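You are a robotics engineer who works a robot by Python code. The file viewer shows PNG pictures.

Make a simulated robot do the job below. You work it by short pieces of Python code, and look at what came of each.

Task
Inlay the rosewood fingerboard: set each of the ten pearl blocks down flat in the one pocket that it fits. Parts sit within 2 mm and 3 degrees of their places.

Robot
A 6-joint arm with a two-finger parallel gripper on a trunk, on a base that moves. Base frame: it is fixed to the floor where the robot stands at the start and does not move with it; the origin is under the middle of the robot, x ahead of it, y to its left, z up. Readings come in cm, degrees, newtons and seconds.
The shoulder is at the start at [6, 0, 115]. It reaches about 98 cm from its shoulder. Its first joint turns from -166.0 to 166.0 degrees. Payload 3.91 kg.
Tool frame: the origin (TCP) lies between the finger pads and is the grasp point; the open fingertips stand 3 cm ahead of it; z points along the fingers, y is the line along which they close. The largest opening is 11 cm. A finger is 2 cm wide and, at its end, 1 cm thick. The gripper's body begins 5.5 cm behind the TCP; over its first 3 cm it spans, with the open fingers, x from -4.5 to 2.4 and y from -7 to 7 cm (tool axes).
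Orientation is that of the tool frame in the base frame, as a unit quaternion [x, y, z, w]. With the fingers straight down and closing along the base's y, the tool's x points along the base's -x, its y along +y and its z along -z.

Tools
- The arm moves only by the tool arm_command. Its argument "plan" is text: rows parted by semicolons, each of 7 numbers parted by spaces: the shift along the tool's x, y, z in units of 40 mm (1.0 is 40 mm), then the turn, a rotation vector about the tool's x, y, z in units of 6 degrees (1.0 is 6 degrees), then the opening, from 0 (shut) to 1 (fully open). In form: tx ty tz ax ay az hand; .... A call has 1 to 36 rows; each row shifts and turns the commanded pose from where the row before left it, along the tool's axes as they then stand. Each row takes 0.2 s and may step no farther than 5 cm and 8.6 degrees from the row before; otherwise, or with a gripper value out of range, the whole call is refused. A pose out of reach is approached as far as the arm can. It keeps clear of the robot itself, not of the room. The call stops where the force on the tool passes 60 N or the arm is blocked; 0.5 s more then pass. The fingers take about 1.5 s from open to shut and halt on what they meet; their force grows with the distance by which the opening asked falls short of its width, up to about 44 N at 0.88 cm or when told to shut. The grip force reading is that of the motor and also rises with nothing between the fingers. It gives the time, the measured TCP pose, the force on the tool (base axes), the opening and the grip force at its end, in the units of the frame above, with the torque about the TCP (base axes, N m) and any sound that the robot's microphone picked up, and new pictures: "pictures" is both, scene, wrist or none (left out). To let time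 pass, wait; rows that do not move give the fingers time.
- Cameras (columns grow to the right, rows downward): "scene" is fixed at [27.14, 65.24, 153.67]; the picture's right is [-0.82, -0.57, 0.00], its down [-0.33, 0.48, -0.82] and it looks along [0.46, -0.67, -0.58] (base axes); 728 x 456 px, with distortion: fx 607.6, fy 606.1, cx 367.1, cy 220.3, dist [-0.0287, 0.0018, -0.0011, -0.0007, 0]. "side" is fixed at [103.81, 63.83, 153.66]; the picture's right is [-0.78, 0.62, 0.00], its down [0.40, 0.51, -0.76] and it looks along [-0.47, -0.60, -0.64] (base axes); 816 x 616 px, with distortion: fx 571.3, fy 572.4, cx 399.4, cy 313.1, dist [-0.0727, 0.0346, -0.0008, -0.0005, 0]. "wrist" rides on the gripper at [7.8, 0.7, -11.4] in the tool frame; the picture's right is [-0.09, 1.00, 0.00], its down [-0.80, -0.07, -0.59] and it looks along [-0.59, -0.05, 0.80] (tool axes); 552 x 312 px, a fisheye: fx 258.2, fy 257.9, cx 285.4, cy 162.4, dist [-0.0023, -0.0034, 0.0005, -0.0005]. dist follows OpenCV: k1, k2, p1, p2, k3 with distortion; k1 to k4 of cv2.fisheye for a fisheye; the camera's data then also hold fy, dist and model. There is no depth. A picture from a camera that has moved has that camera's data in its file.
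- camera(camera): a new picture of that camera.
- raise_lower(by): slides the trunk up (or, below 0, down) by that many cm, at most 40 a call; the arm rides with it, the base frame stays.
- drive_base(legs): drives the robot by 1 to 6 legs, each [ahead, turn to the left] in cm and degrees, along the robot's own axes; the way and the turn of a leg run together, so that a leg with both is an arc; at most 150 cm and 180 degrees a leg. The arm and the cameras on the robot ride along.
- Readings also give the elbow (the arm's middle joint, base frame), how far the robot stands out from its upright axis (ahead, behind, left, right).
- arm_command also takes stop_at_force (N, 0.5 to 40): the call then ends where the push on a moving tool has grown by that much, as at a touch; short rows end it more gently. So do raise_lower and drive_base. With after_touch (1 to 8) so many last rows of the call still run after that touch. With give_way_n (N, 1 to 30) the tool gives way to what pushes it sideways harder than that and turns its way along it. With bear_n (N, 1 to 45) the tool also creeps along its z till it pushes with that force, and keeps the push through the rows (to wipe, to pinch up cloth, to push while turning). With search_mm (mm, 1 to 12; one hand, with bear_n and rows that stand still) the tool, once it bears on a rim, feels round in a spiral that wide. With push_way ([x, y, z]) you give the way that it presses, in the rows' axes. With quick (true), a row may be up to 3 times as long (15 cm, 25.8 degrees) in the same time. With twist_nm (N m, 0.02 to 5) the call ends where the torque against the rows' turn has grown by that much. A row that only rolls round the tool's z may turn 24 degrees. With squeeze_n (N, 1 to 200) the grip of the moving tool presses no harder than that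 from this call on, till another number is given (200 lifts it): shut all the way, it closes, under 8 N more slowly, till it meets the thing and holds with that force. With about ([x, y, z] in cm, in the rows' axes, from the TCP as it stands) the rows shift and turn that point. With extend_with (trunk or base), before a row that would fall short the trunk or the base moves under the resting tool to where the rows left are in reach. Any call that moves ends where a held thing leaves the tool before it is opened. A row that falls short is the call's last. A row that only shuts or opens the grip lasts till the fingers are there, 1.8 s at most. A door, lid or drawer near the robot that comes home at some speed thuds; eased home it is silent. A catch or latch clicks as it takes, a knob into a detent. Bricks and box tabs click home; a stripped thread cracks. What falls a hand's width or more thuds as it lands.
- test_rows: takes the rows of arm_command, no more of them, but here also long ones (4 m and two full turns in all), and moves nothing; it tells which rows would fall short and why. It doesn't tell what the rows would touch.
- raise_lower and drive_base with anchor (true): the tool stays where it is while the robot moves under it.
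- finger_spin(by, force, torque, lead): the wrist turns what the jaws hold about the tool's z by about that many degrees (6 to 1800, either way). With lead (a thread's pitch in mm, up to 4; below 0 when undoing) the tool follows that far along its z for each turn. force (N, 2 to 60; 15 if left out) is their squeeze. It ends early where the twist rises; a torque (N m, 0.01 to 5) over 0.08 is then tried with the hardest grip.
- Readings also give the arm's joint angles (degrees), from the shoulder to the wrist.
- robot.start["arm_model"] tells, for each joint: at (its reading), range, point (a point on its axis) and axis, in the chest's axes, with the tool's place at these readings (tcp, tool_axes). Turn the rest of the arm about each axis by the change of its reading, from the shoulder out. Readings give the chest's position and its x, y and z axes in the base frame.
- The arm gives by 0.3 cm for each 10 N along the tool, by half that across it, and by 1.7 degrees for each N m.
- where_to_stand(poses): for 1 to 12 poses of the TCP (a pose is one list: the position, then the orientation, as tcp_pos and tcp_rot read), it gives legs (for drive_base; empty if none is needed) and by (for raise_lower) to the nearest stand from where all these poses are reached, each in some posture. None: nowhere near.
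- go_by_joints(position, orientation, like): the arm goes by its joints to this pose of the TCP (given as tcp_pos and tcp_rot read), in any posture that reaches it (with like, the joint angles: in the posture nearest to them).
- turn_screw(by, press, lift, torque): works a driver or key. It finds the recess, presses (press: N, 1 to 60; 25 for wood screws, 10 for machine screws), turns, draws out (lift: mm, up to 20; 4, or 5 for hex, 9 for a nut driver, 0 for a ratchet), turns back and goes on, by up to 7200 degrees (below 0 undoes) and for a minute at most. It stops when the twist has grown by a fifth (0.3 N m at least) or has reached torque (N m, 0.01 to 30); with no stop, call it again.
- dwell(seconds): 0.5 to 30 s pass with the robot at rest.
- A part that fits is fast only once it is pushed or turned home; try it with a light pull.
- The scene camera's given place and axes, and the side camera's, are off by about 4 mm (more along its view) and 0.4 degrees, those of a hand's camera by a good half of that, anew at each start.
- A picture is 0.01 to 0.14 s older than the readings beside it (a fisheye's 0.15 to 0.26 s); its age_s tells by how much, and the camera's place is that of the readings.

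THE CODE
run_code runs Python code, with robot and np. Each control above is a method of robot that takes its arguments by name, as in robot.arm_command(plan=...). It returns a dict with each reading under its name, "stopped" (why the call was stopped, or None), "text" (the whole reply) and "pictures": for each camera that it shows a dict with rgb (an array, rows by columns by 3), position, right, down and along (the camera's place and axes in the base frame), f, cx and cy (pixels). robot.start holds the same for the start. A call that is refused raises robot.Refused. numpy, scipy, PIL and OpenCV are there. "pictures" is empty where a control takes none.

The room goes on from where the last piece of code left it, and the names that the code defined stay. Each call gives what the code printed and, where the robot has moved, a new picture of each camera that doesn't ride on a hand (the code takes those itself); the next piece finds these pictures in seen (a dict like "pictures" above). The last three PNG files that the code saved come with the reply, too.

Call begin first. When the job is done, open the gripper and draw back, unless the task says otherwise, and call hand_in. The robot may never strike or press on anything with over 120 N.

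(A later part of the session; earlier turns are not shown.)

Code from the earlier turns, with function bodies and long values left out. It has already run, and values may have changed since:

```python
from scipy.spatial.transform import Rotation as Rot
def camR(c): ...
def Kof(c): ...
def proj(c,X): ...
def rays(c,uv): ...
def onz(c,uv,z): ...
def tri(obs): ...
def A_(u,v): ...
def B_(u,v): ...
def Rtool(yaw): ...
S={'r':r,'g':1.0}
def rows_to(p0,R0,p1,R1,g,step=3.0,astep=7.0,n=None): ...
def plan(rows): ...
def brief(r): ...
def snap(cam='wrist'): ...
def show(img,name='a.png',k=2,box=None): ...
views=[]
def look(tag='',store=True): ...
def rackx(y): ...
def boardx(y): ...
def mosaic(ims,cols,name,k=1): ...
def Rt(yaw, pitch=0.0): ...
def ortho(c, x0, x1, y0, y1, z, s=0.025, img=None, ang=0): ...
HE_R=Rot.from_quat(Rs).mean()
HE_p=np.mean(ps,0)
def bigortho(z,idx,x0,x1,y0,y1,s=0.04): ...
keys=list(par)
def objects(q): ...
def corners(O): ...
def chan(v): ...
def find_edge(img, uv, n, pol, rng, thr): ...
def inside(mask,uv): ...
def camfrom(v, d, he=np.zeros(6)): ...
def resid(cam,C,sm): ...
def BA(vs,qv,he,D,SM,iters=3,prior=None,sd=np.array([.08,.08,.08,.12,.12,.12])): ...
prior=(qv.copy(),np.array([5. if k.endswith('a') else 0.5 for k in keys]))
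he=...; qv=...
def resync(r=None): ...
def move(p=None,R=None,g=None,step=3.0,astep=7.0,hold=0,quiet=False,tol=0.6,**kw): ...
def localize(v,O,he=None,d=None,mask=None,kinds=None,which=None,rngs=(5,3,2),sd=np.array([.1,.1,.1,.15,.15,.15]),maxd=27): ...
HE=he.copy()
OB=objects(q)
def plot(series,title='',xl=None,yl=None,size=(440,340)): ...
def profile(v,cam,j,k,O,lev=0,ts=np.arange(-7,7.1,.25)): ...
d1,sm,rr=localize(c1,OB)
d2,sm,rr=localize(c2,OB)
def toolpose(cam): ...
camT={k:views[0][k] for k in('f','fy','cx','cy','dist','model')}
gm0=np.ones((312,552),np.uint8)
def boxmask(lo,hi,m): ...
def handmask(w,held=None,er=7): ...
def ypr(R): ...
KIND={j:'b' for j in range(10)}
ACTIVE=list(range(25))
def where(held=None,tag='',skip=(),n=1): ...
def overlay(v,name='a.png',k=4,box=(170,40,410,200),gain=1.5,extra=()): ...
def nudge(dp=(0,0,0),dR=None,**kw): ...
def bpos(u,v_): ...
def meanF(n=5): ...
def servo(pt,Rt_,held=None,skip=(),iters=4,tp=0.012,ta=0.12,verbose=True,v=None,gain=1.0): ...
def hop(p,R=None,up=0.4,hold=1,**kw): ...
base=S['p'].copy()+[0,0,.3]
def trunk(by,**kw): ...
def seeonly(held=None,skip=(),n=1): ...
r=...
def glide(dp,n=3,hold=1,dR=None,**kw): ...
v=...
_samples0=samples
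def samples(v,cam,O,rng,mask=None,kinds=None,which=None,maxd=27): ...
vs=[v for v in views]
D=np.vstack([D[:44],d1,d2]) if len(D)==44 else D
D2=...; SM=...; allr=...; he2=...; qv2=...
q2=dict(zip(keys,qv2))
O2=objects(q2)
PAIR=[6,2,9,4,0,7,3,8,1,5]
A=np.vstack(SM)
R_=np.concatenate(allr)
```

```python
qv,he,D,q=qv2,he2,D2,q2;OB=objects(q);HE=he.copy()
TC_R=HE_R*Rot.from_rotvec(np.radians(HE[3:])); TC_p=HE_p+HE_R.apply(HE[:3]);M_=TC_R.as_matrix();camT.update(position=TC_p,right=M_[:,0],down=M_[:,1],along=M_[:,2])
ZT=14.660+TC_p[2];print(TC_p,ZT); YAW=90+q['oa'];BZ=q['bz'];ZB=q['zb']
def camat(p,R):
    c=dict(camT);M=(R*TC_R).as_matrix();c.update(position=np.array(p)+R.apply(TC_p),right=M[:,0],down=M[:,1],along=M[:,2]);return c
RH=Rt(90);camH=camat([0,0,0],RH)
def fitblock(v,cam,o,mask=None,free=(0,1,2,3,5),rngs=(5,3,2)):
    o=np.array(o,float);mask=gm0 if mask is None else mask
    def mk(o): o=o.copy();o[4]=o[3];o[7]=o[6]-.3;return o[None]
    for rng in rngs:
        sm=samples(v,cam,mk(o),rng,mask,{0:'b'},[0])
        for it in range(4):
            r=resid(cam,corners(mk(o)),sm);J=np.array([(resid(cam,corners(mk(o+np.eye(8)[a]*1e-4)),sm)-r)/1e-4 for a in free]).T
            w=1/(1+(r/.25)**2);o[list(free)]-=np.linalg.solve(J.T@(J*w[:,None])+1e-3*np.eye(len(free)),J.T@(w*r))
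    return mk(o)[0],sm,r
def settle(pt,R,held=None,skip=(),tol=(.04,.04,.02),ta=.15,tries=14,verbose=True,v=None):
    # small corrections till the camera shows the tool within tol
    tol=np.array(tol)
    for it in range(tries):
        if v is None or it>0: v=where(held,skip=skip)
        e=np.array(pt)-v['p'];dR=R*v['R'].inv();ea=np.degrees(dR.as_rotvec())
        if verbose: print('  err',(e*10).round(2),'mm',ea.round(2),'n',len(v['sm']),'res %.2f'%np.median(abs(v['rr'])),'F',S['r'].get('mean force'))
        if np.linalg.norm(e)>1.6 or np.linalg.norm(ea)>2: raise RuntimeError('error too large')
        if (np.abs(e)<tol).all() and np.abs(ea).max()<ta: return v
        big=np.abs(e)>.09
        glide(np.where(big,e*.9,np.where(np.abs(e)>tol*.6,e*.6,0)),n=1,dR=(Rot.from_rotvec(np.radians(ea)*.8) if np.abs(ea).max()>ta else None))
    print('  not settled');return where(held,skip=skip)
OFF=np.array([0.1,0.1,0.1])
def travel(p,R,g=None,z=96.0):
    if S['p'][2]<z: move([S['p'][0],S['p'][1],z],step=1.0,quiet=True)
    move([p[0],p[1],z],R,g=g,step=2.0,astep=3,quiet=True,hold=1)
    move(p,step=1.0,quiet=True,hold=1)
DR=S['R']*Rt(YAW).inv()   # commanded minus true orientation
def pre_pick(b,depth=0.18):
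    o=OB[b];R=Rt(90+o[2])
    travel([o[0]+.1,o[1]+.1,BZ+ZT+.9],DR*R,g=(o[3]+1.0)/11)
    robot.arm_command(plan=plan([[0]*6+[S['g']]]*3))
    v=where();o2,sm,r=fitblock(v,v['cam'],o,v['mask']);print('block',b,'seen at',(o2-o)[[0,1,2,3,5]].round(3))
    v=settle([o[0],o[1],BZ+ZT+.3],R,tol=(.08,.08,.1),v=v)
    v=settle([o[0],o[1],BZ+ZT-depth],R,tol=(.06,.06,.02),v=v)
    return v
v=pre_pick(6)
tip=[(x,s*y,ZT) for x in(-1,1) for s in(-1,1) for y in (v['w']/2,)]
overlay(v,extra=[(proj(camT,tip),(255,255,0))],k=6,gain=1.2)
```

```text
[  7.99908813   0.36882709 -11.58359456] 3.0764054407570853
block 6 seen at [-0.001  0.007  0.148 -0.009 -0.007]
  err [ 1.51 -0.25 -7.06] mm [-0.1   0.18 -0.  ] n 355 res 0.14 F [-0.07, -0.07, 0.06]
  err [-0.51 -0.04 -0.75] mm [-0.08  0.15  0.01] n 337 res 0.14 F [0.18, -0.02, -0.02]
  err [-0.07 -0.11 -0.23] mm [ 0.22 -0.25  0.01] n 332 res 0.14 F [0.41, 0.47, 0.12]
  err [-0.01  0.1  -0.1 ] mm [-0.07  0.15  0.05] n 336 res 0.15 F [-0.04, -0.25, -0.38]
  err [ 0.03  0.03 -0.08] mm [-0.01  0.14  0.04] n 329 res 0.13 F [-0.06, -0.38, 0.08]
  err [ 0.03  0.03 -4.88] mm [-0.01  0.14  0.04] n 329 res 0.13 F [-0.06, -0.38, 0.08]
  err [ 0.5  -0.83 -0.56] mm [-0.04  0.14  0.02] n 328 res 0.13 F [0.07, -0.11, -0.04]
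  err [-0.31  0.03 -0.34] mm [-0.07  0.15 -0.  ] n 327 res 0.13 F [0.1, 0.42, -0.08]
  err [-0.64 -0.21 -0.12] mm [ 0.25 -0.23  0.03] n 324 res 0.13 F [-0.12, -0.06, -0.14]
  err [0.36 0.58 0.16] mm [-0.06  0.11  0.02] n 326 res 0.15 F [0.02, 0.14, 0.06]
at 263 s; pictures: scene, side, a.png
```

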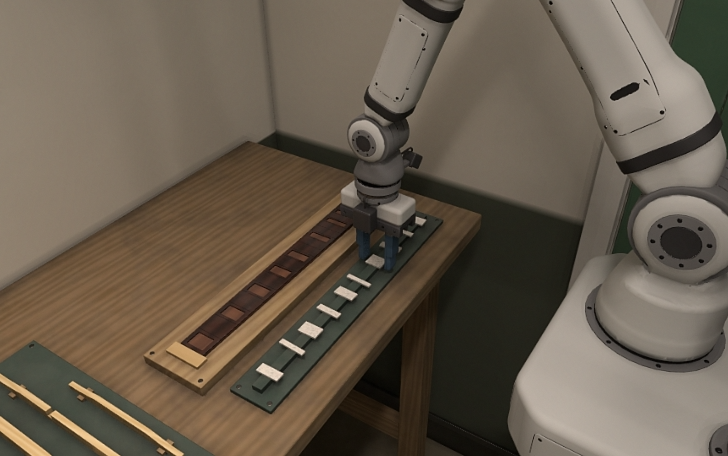

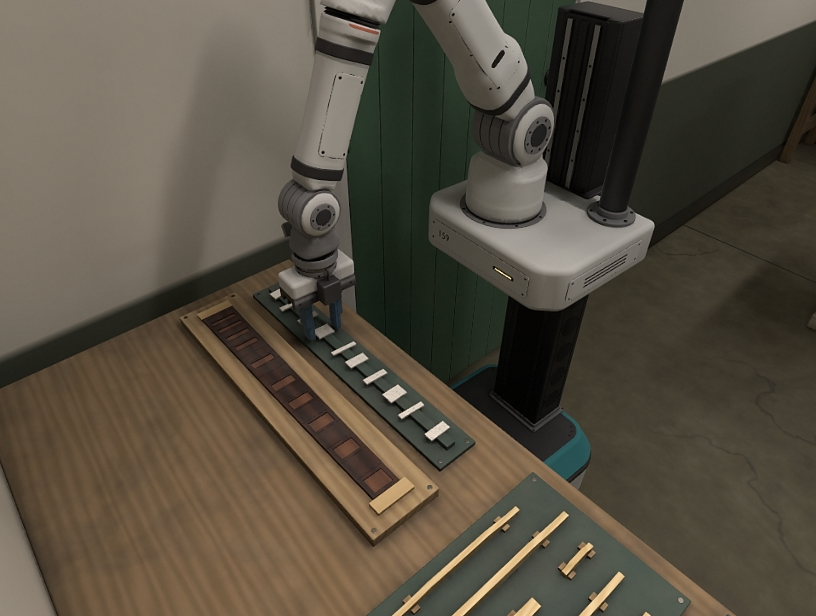

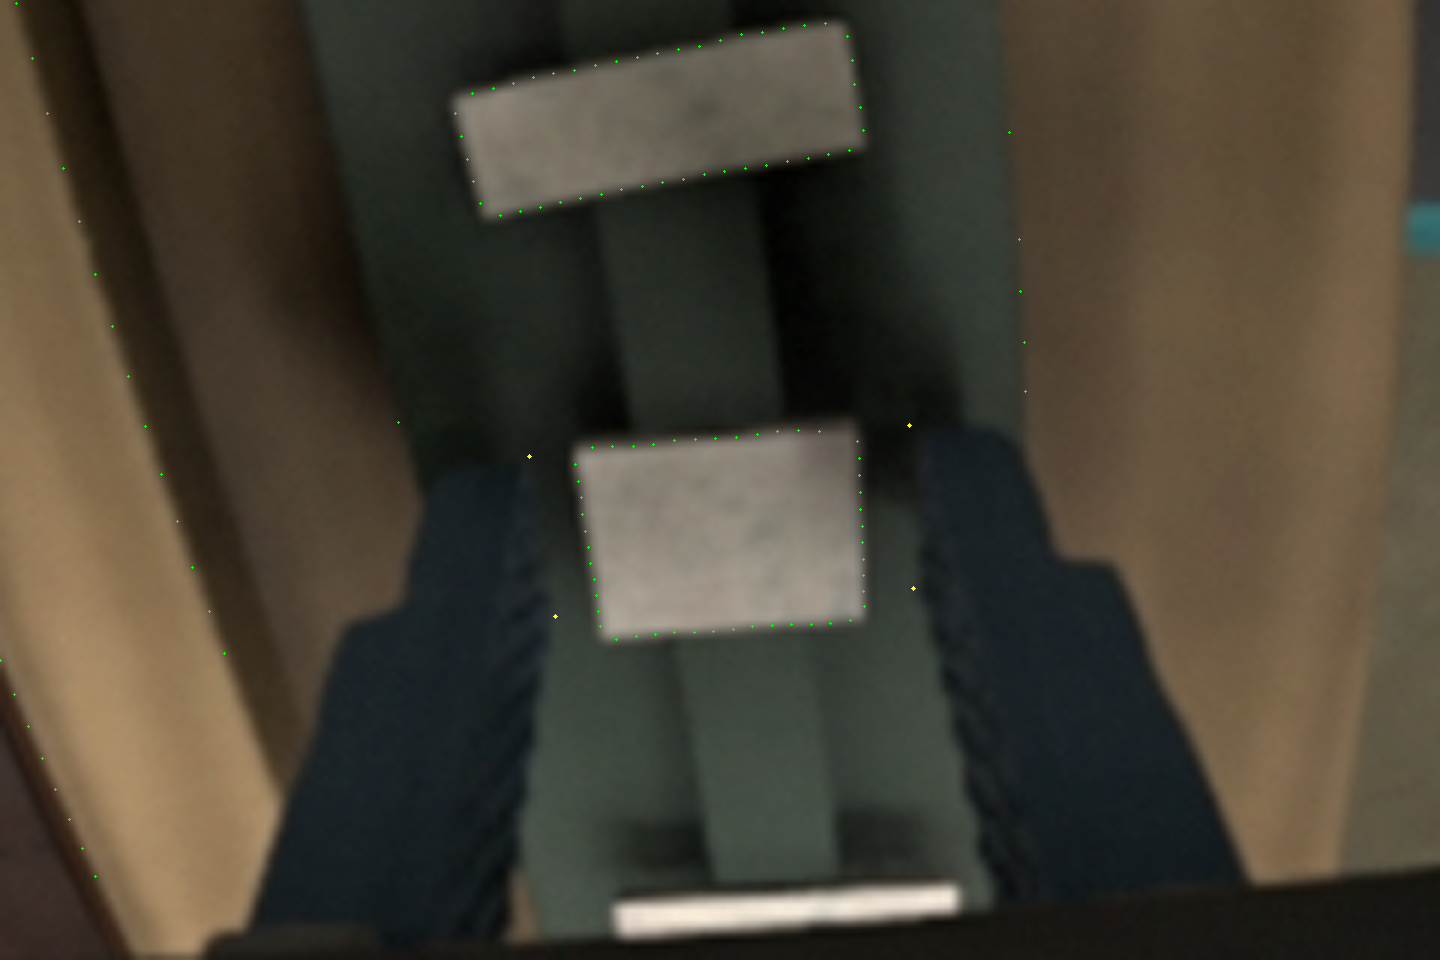

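```python
H={}
def grab(b,sq=6):
    r=robot.arm_command(plan=plan([[0]*6+[0]]*4),squeeze_n=sq);S['g']=0;S['r']=r;print(brief(r))
    v=where(held=OB[b][5],skip=(b,),n=2);print(brief(S['r']))
    o,sm,rr=fitblock(v,v['cam'],OB[b])
    print('moved by',(o-OB[b])[[0,1,2,3,5]].round(3))
    pH=RH.apply(v['R'].inv().apply([o[0],o[1],BZ]-v['p']))
    oh=np.array([pH[0],pH[1],o[2]-(ypr(v['R'])[0]-90),o[3],o[3],o[5],pH[2],pH[2]-.3])
    oh,_,_=fitblock(v,camH,oh)
    H.update(b=b,o=oh,o0=oh.copy(),tilt=ypr(v['R']),v0=v);print('in hand',oh.round(3),'grip depth',(oh[6]+ZT).round(3),ypr(v['R']).round(2))
    return v
def inhand(v):
    o,sm,rr=fitblock(v,camH,H['o']);H['o']=o;H['sm']=sm;H['rr']=rr
    return o
v=grab(6)
im0=overlay(v,None,k=6,gain=1.2,box=(230,90,350,170))
ACTIVE.remove(6)
glide([0,0,.4],n=3)
v=where(held=OB[6][5],n=2);o=inhand(v);print(brief(S['r']));print(o.round(3),(o-H['o0']).round(3))
im1=overlay(v,None,k=6,gain=1.2,box=(230,90,350,170))
glide([0,0,1.5],n=3)
v=where(held=OB[6][5],n=2);o=inhand(v);print(brief(S['r']));print(o.round(3),(o-H['o0']).round(3))
im2=overlay(v,None,k=6,gain=1.2,box=(230,90,350,170))
mosaic([im0,im1,im2],2,'a.png')
```

```text
t264.8 p[69.97, 0.04, 92.79] ypr[89.51  0.    0.  ] F[0.4, 0.3, 1.0] T[0.01, -0.04, -0.03] w2.85 ff5.2 stop:None
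t265.3 p[69.97, 0.05, 92.79] ypr[89.51  0.    0.  ] F[-0.5, -0.6, 0.2] T[-0.02, -0.02, -0.02] w2.85 ff5.7 stop:None
moved by [-0.013  0.069  0.093 -0.001  0.015]
in hand [-0.023  0.049  0.094  2.937  2.937  2.381 -2.864 -3.164] grip depth 0.212 [89.65 -0.07 -0.04]
t266.7 p[69.96, -0.05, 93.18] ypr[89.51  0.    0.  ] F[-0.2, -0.1, 0.8] T[-0.01, 0.0, 0.03] w2.85 ff5.6 stop:None
[-0.024  0.033  0.093  2.939  2.939  2.411 -2.864 -3.164] [-0.002 -0.015 -0.001  0.002  0.002  0.03   0.     0.   ]
t268.1 p[70.07, -0.0, 94.64] ypr[89.51  0.    0.  ] F[-0.5, 0.3, 0.2] T[0.01, -0.01, 0.02] w2.85 ff5.4 stop:None
[-0.03   0.001 -0.329  2.949  2.949  2.474 -2.864 -3.164] [-0.007 -0.048 -0.422  0.012  0.012  0.093  0.     0.   ]
at 268 s; pictures: scene, side, a.png
```

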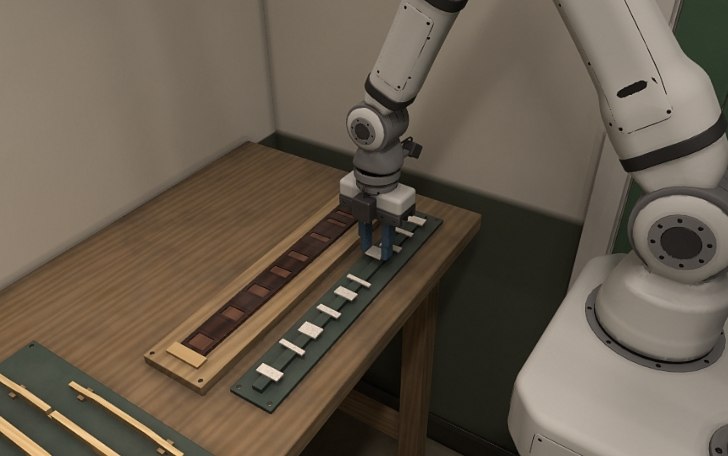

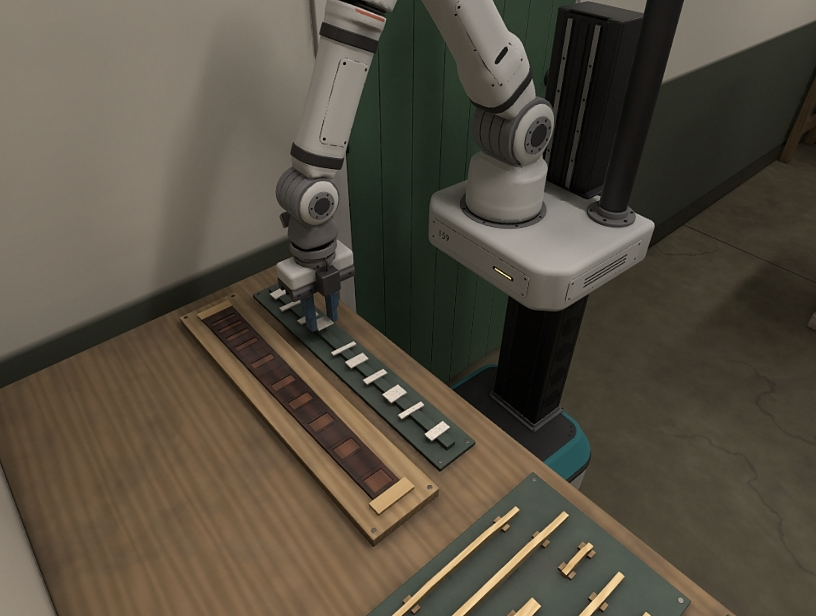

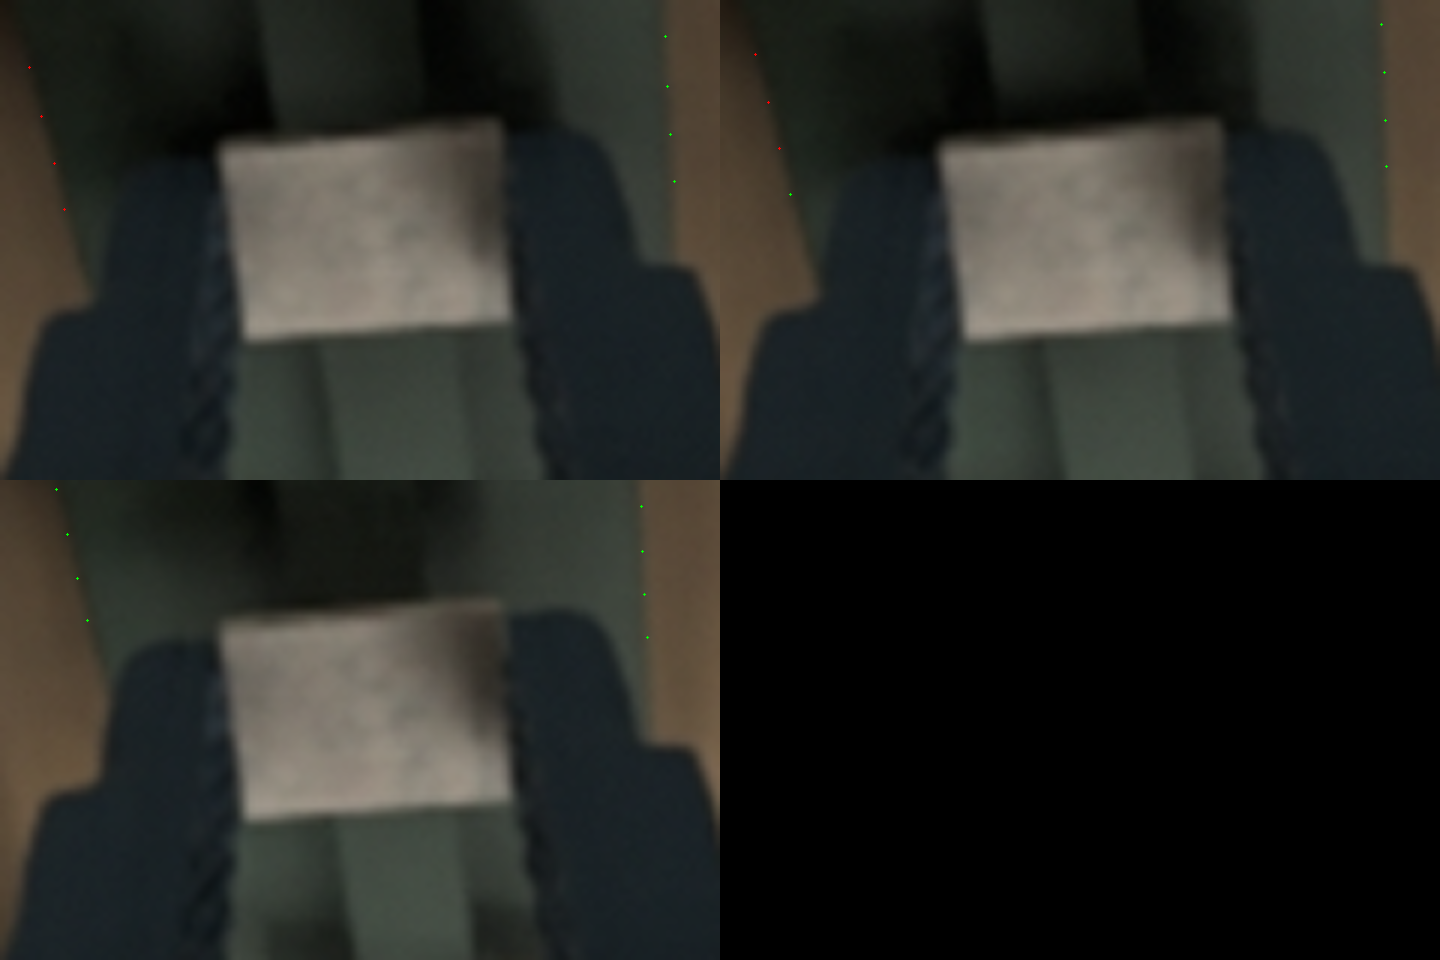

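```python
BT=0.3
def fit_far(v,cam,o,free=(0,1,2),rngs=(4,2)):
    o=np.array(o,float)
    def mk(o): o=o.copy();o[4]=o[3];o[7]=o[6]-.3;return o[None]
    for rng in rngs:
        sm=samples(v,cam,mk(o),rng,gm0,{0:'b'},[0]);sm=sm[sm[:,1]!=3]
        for it in range(4):
            r=resid(cam,corners(mk(o)),sm);J=np.array([(resid(cam,corners(mk(o+np.eye(8)[a]*1e-4)),sm)-r)/1e-4 for a in free]).T
            w=1/(1+(r/.25)**2);o[list(free)]-=np.linalg.solve(J.T@(J*w[:,None])+1e-3*np.eye(len(free)),J.T@(w*r))
    return mk(o)[0],sm,r
def inhand(v):
    o=H['o'].copy();o[5]=OB[H['b'],5]
    o,sm,rr=fit_far(v,camH,o,free=(0,1,2,3));H['now']=o;H['sm']=sm;H['rr']=rr
    return o
H['o']=H['o0'].copy();H['o']=inhand(H['v0']);H['o0']=H['o'].copy();print(H['o'].round(3),inhand(v).round(3))
PB=np.zeros(2)   # learned correction of the aim
def target(p,gap):
    o=H['o'];R=Rt(YAW-o[2])
    return np.array([*(OB[10+p,:2]+PB),ZB+gap])-R.apply(RH.inv().apply([o[0],o[1],o[7]])),R
def state(p,n=1,label=''):
    v=where(held=OB[H['b'],5],n=n);o=inhand(v);oh=H['o']
    X=v['p']+v['R'].apply(RH.inv().apply([o[0],o[1],oh[7]]))
    e=X-np.array([*(OB[10+p,:2]+PB),ZB]);a=ypr(v['R']);v['e']=e;v['ea']=a[0]+o[2]-YAW;v['F']=np.array(S['r']['mean force']);v['tip']=v['p'][2]-ZT-ZB
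    print(label,'blk err mm',(e*10).round(2),'yaw %.2f'%v['ea'],'tilt',a[1:].round(2),'tip %.2f'%(v['tip']*10),'slip',((o-H['o0'])[[0,1,2,3]]*[10,10,1,10]).round(2),'F',v['F'],'w',S['r']['grip_width'],'n',len(v['sm']))
    return v
def look(tag='',store=True,n=4):
    r=robot.arm_command(plan=plan([[0,0,0,0,0,0,S['g']]]*n))
    c=snap(); c['tcp_pos']=np.array(r['tcp_pos']);c['tcp_rot']=np.array(r['tcp_rot']);c['tag']=tag;c['w']=r['grip_width'];c['joints']=r['joint angles'];c['cmd']=(S['p'].copy(),S['R'].as_quat())
    S['r']=r
    if store: views.append(c)
    return c
def pre_place(p):
    global DR
    pt,R=target(p,1.0)
    travel(pt+[.1,.1,.1],DR*R)
    v=state(p)
    v=settle(*target(p,.3),held=OB[H['b'],5],tol=(.06,.06,.08),ta=.25,v=v)
    DR=S['R']*v['R'].inv()
    return state(p,n=2)
v=pre_place(0)
overlay(v,k=6,gain=1.6,box=(170,20,410,190))
```

```text
[-0.023  0.056 -0.016  2.937  2.937  2.368 -2.864 -3.164] [-0.027  0.054 -0.24   2.945  2.945  2.368 -2.864 -3.164]
 blk err mm [ 1.1  -0.22 11.97] yaw -0.01 tilt [ 0.09 -0.41] tip 12.84 slip [-0.03  0.14 -0.09  0.01] F [-0.11 -0.01 -0.14] w 2.85 n 237
  err [-0.91  0.32 -8.97] mm [ 0.07  0.41 -0.09] n 237 res 0.11 F [-0.11, -0.01, -0.14]
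  err [ 0.26  0.3  -1.27] mm [-0.04  0.2   0.13] n 227 res 0.12 F [-0.23, -0.16, -0.05]
  err [0.17 0.25 0.05] mm [-0.05  0.23  0.14] n 231 res 0.11 F [0.08, -0.13, -0.09]
 blk err mm [-0.01 -0.14  2.94] yaw 0.03 tilt [-0.02 -0.19] tip 3.81 slip [-0.01  0.03  0.15 -0.06] F [ 0.   -0.01 -0.18] w 2.85 n 232
at 279 s; pictures: scene, side, a.png
```

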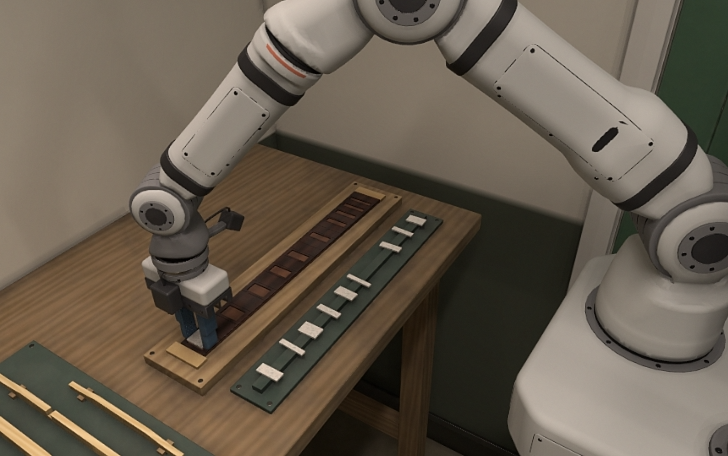

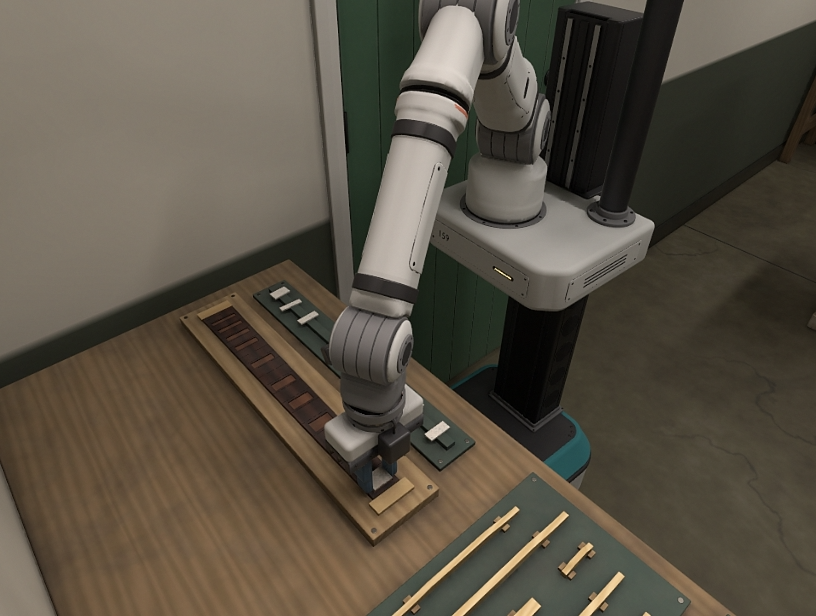

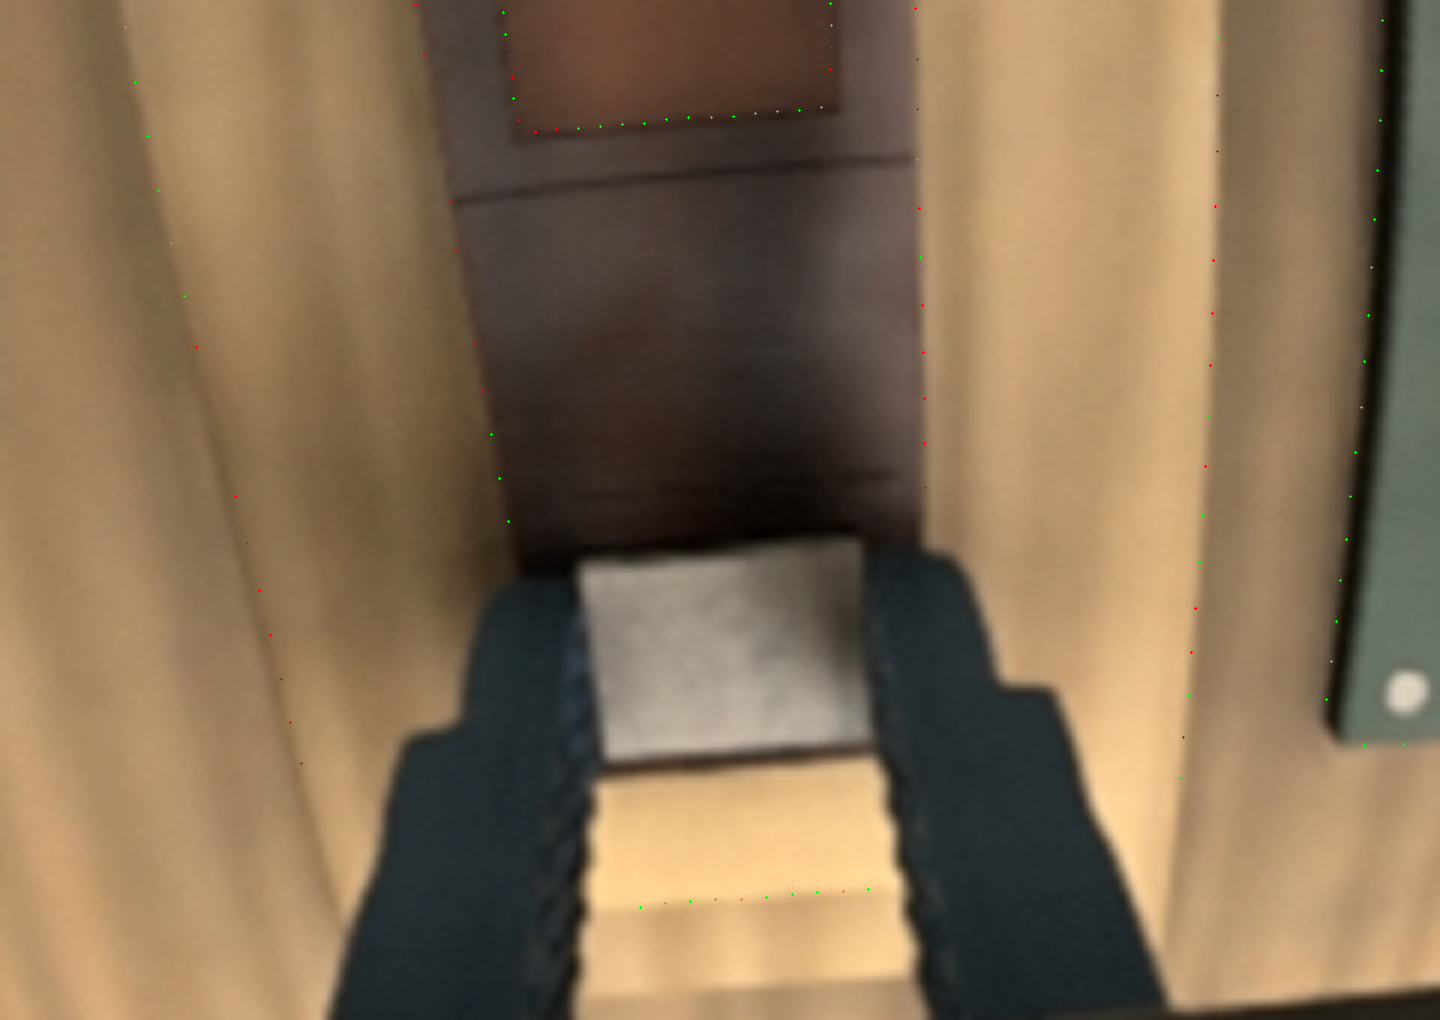

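```python
for i in range(16):
    glide([0,0,-.04],n=1,hold=0)
    v=state(0,label=str(i))
    if v['F'][2]>1.2: break
overlay(v,k=6,gain=1.6,box=(170,20,410,190))
```

```text
0 blk err mm [-0.03 -0.2   3.02] yaw -0.06 tilt [-0.04 -0.24] tip 3.90 slip [-0.01  0.03  0.1  -0.03] F [ 0.15  0.23 -0.13] w 2.85 n 234
1 blk err mm [-0.04 -0.11  2.95] yaw 0.05 tilt [-0.01 -0.22] tip 3.82 slip [ 0.    0.04  0.16 -0.09] F [ 0.08 -0.06  0.12] w 2.85 n 231
2 blk err mm [-0.73 -0.66  1.63] yaw -0.11 tilt [-0.03 -0.22] tip 2.50 slip [-0.03  0.05  0.03 -0.03] F [-0.34 -0.19  0.17] w 2.85 n 232
3 blk err mm [-0.48 -0.63  1.39] yaw 0.03 tilt [-0.05 -0.23] tip 2.27 slip [ 0.    0.05  0.18 -0.08] F [-0.33  0.16  0.08] w 2.85 n 237
4 blk err mm [-0.29 -0.56  1.05] yaw -0.06 tilt [-0.03 -0.19] tip 1.93 slip [ 0.    0.03  0.09 -0.11] F [ 0.09 -0.03  0.02] w 2.85 n 241
5 blk err mm [-0.79  0.36  0.77] yaw -0.02 tilt [-0.04 -0.23] tip 1.65 slip [-0.01  0.05  0.12 -0.04] F [ 0.11 -0.01 -0.48] w 2.85 n 227
6 blk err mm [-0.78  0.41  0.71] yaw 0.03 tilt [-0.04 -0.2 ] tip 1.59 slip [-0.    0.05  0.15 -0.06] F [-0.12  0.03  0.15] w 2.85 n 223
7 blk err mm [-0.74  0.44  0.27] yaw -0.05 tilt [-0.03 -0.2 ] tip 1.14 slip [-0.03  0.11  0.09 -0.06] F [-0.38  0.06  2.03] w 2.85 n 226
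at 289 s; pictures: scene, side, a.png
```

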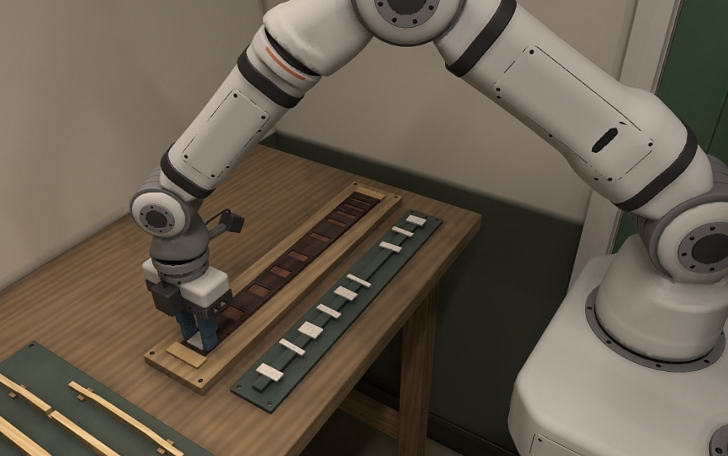

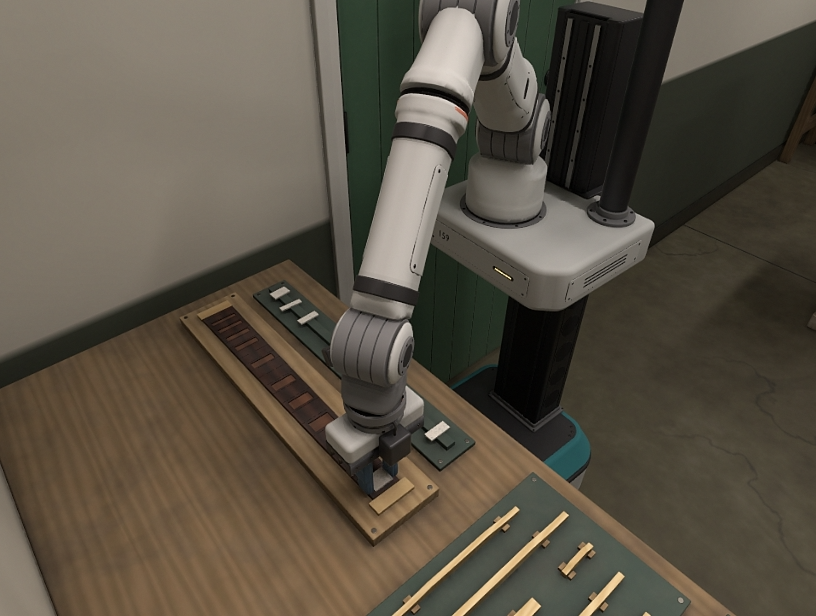

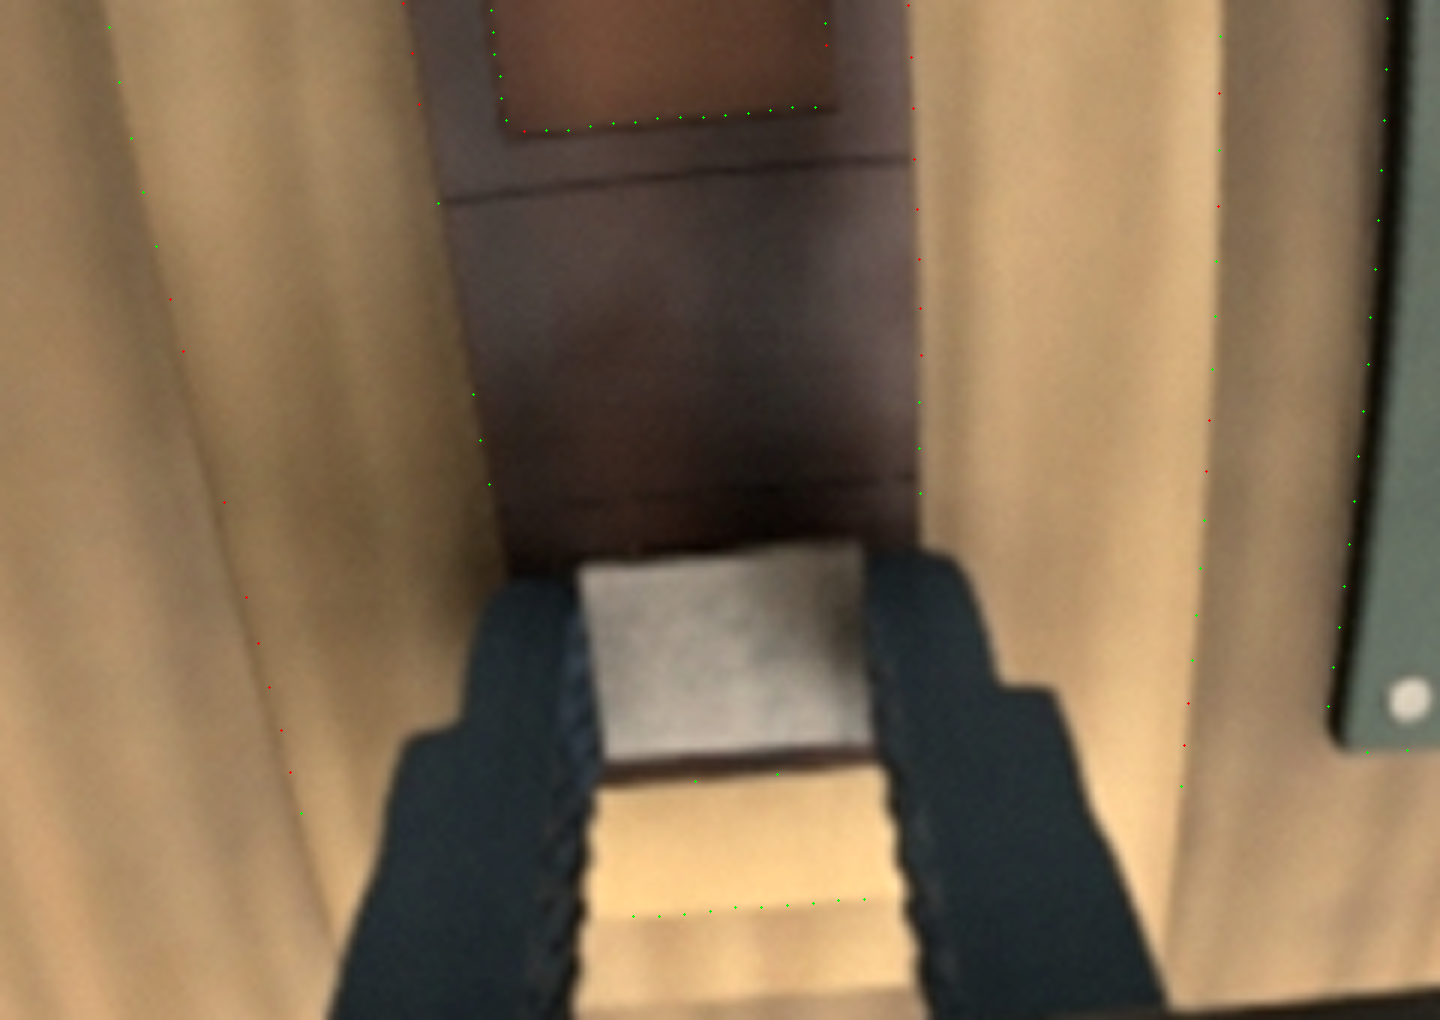

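```python
for i in range(12):
    e=v['e'][:2];F=v['F'][2]
    dz=-.03 if F<1.0 else (.03 if F>3.5 else 0)
    glide([*np.clip(-e*.6,-.04,.04),dz],n=1,hold=0)
    v=state(0,label=str(i))
    if v['e'][2]<-.03: break
overlay(v,k=6,gain=1.6,box=(170,20,410,190))
```

```text
0 blk err mm [-0.73  0.48  0.22] yaw -0.13 tilt [-0.   -0.16] tip 1.09 slip [-0.05  0.11 -0.01  0.  ] F [ 0.16 -0.38  2.2 ] w 2.85 n 227
1 blk err mm [-0.07 -0.24  0.04] yaw -0.14 tilt [-0.07 -0.2 ] tip 0.92 slip [-0.02  0.14  0.02 -0.03] F [-0.28  0.8   0.14] w 2.85 n 236
2 blk err mm [-0.01 -0.27  0.06] yaw -0.03 tilt [-0.05 -0.22] tip 0.93 slip [-0.02  0.13  0.13 -0.07] F [-0.3   0.42  0.1 ] w 2.85 n 238
3 blk err mm [ 0.13 -0.18 -0.12] yaw 0.05 tilt [-0.07 -0.16] tip 0.76 slip [-0.02  0.12  0.2  -0.05] F [0.14 0.12 0.37] w 2.85 n 241
4 blk err mm [ 0.12 -0.11 -0.22] yaw -0.05 tilt [-0.06 -0.08] tip 0.65 slip [-0.    0.14  0.06 -0.11] F [-0.14 -0.17  3.1 ] w 2.85 n 240
5 blk err mm [ 0.12 -0.13 -0.17] yaw 0.00 tilt [-0.06 -0.11] tip 0.71 slip [-0.01  0.14  0.13 -0.05] F [-0.37 -0.08  2.61] w 2.85 n 237
6 blk err mm [ 0.1  -0.17 -0.11] yaw -0.21 tilt [-0.03 -0.13] tip 0.77 slip [-0.06  0.15 -0.07  0.03] F [-0.44 -0.13  2.26] w 2.85 n 239
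7 blk err mm [ 0.14 -0.1  -0.21] yaw 0.07 tilt [-0.05 -0.08] tip 0.66 slip [-0.    0.14  0.18 -0.05] F [-0.4   0.03  2.7 ] w 2.85 n 239
8 blk err mm [ 0.12 -0.17 -0.12] yaw -0.06 tilt [-0.06 -0.13] tip 0.76 slip [-0.01  0.13  0.08 -0.09] F [-0.16 -0.07  2.62] w 2.85 n 241
9 blk err mm [-0.03  0.21 -0.08] yaw 0.06 tilt [-0.01 -0.18] tip 0.79 slip [-0.02  0.15  0.17 -0.05] F [ 0.99 -1.98  2.96] w 2.85 n 236
10 blk err mm [-0.04  0.2  -0.06] yaw 0.06 tilt [-0.1  -0.28] tip 0.82 slip [ 0.    0.14  0.2  -0.06] F [1.92 0.65 3.18] w 2.85 n 236
11 blk err mm [-0.04  0.18 -0.04] yaw 0.01 tilt [-0.09 -0.29] tip 0.83 slip [ 0.01  0.12  0.16 -0.09] F [1.71 0.78 3.2 ] w 2.85 n 236
at 304 s; pictures: scene, side, a.png
```

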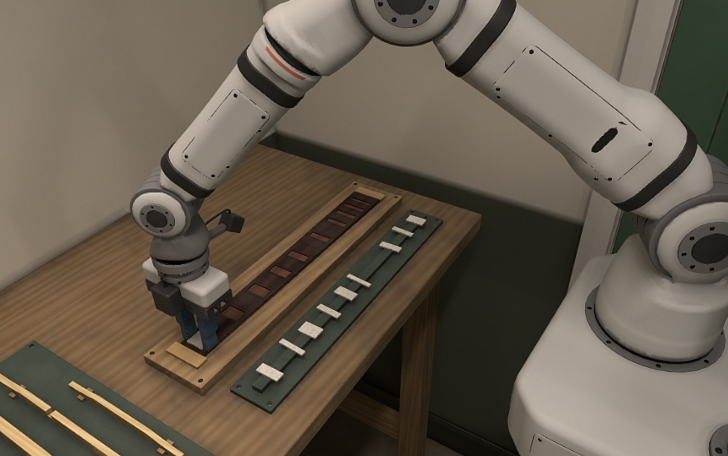

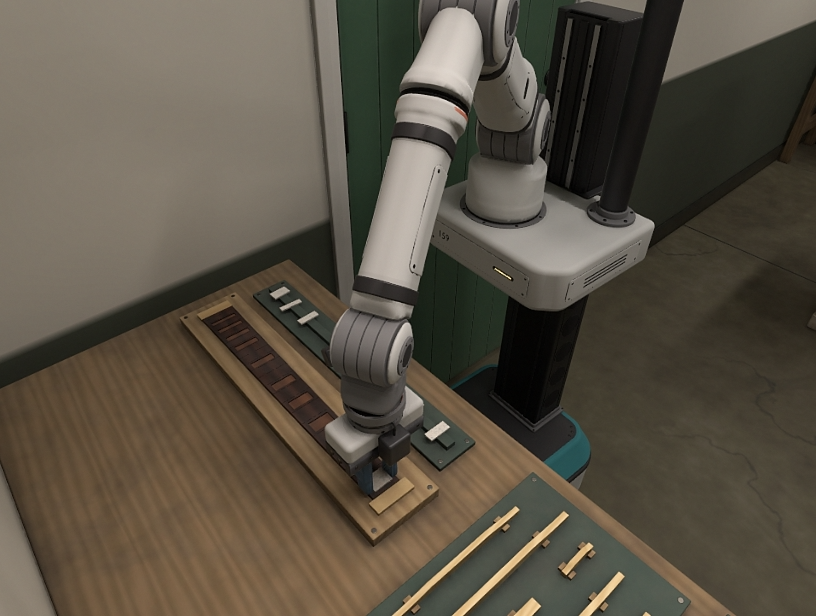

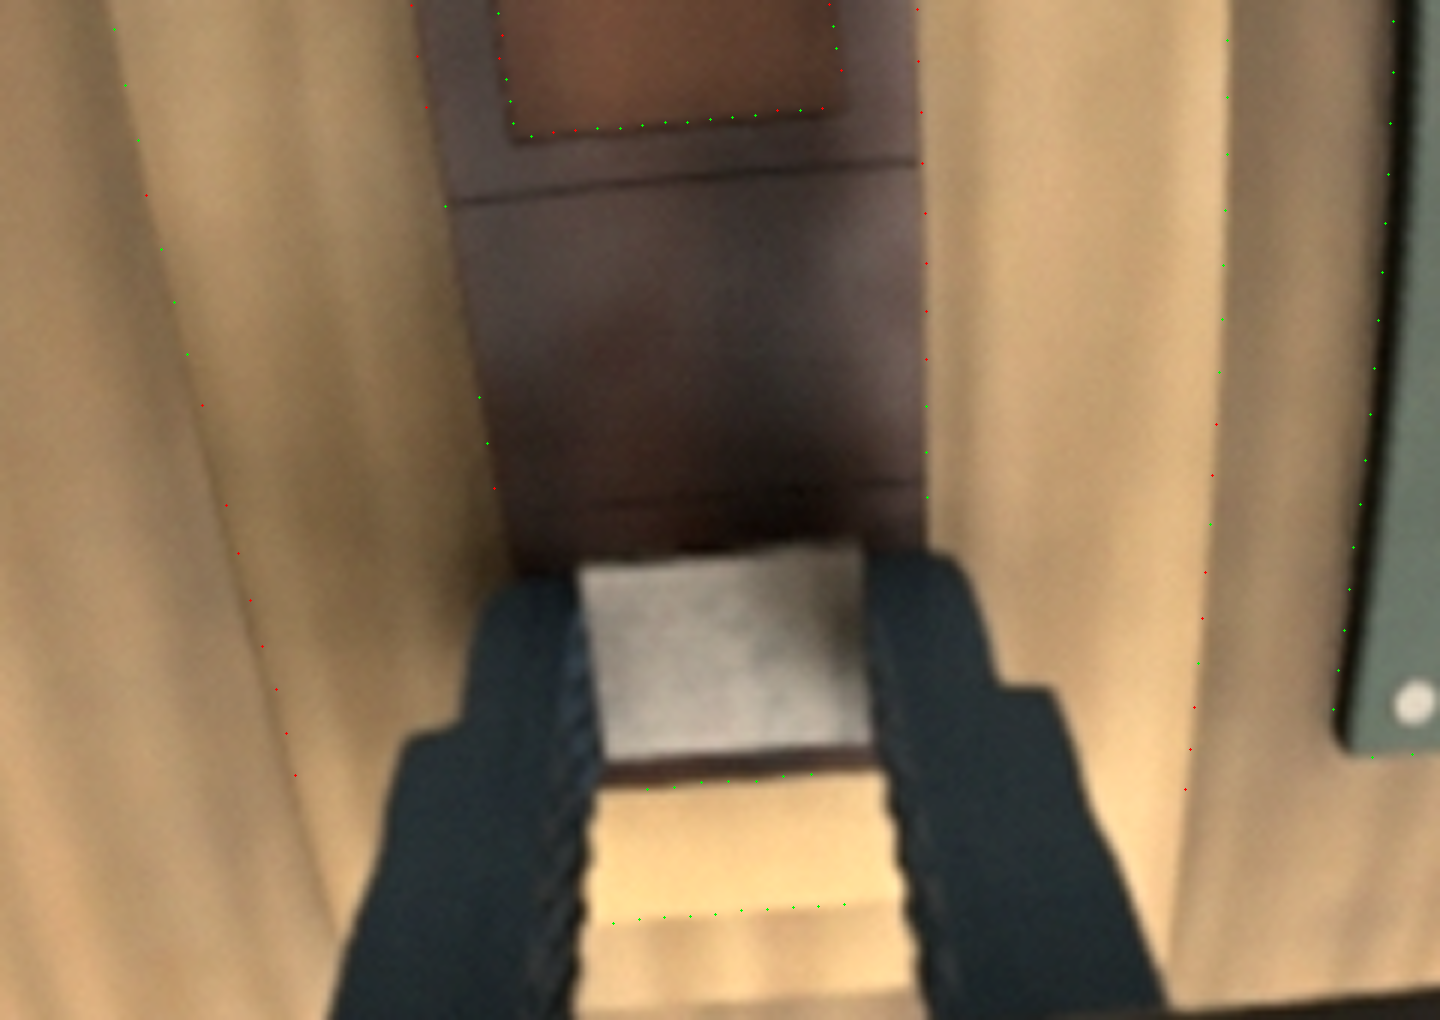

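```python
def setgrip(w,n=3,**kw):
    g=w/11;r=robot.arm_command(plan=plan([[0]*6+[g]]*n),**kw);S['g']=g;S['r']=r;return r
r=setgrip(3.35);print(brief(r))
v=where(held=2.4,n=2);print(brief(S['r']),S['r']['mean force'],'tip',((v['p'][2]-ZT-ZB)*10).round(2))
def seat(v,b,p,tops=(.1,.2,.3)):
    for h in tops:
        o=OB[10+p].copy();o[3:6]=OB[b,3:6];o[6]=ZB+h
        o2,sm,rr=fit_far(v,v['cam'],o,free=(0,1,2,3));print('  if top at',h,': off mm',((o2-o)[[0,1,3]]*10).round(2),'yaw',(o2[2]-o[2]).round(2))
seat(v,6,0)
im0=overlay(v,None,k=6,gain=1.6,box=(230,90,350,170))
im0=overlay(v,k=6,gain=1.6,box=(170,20,410,190))
```

```text
t304.7 p[80.05, 29.01, 93.44] ypr[92.27 -0.08  0.08] F[-1.1, -1.8, 4.2] T[-0.02, -0.03, -0.01] w3.34 ff0.1 stop:None
t305.5 p[80.04, 29.01, 93.44] ypr[92.27  0.    0.  ] F[-1.4, -1.8, 3.7] T[0.0, 0.01, -0.02] w3.34 ff0.0 stop:None [-1.91, -1.61, 3.61] tip 0.76
  if top at 0.1 : off mm [0.02 0.32 0.02] yaw -0.08
  if top at 0.2 : off mm [ 0.01 -0.31 -0.18] yaw -0.08
  if top at 0.3 : off mm [-0.   -0.95 -0.38] yaw -0.08
at 306 s; pictures: scene, side, a.png
```

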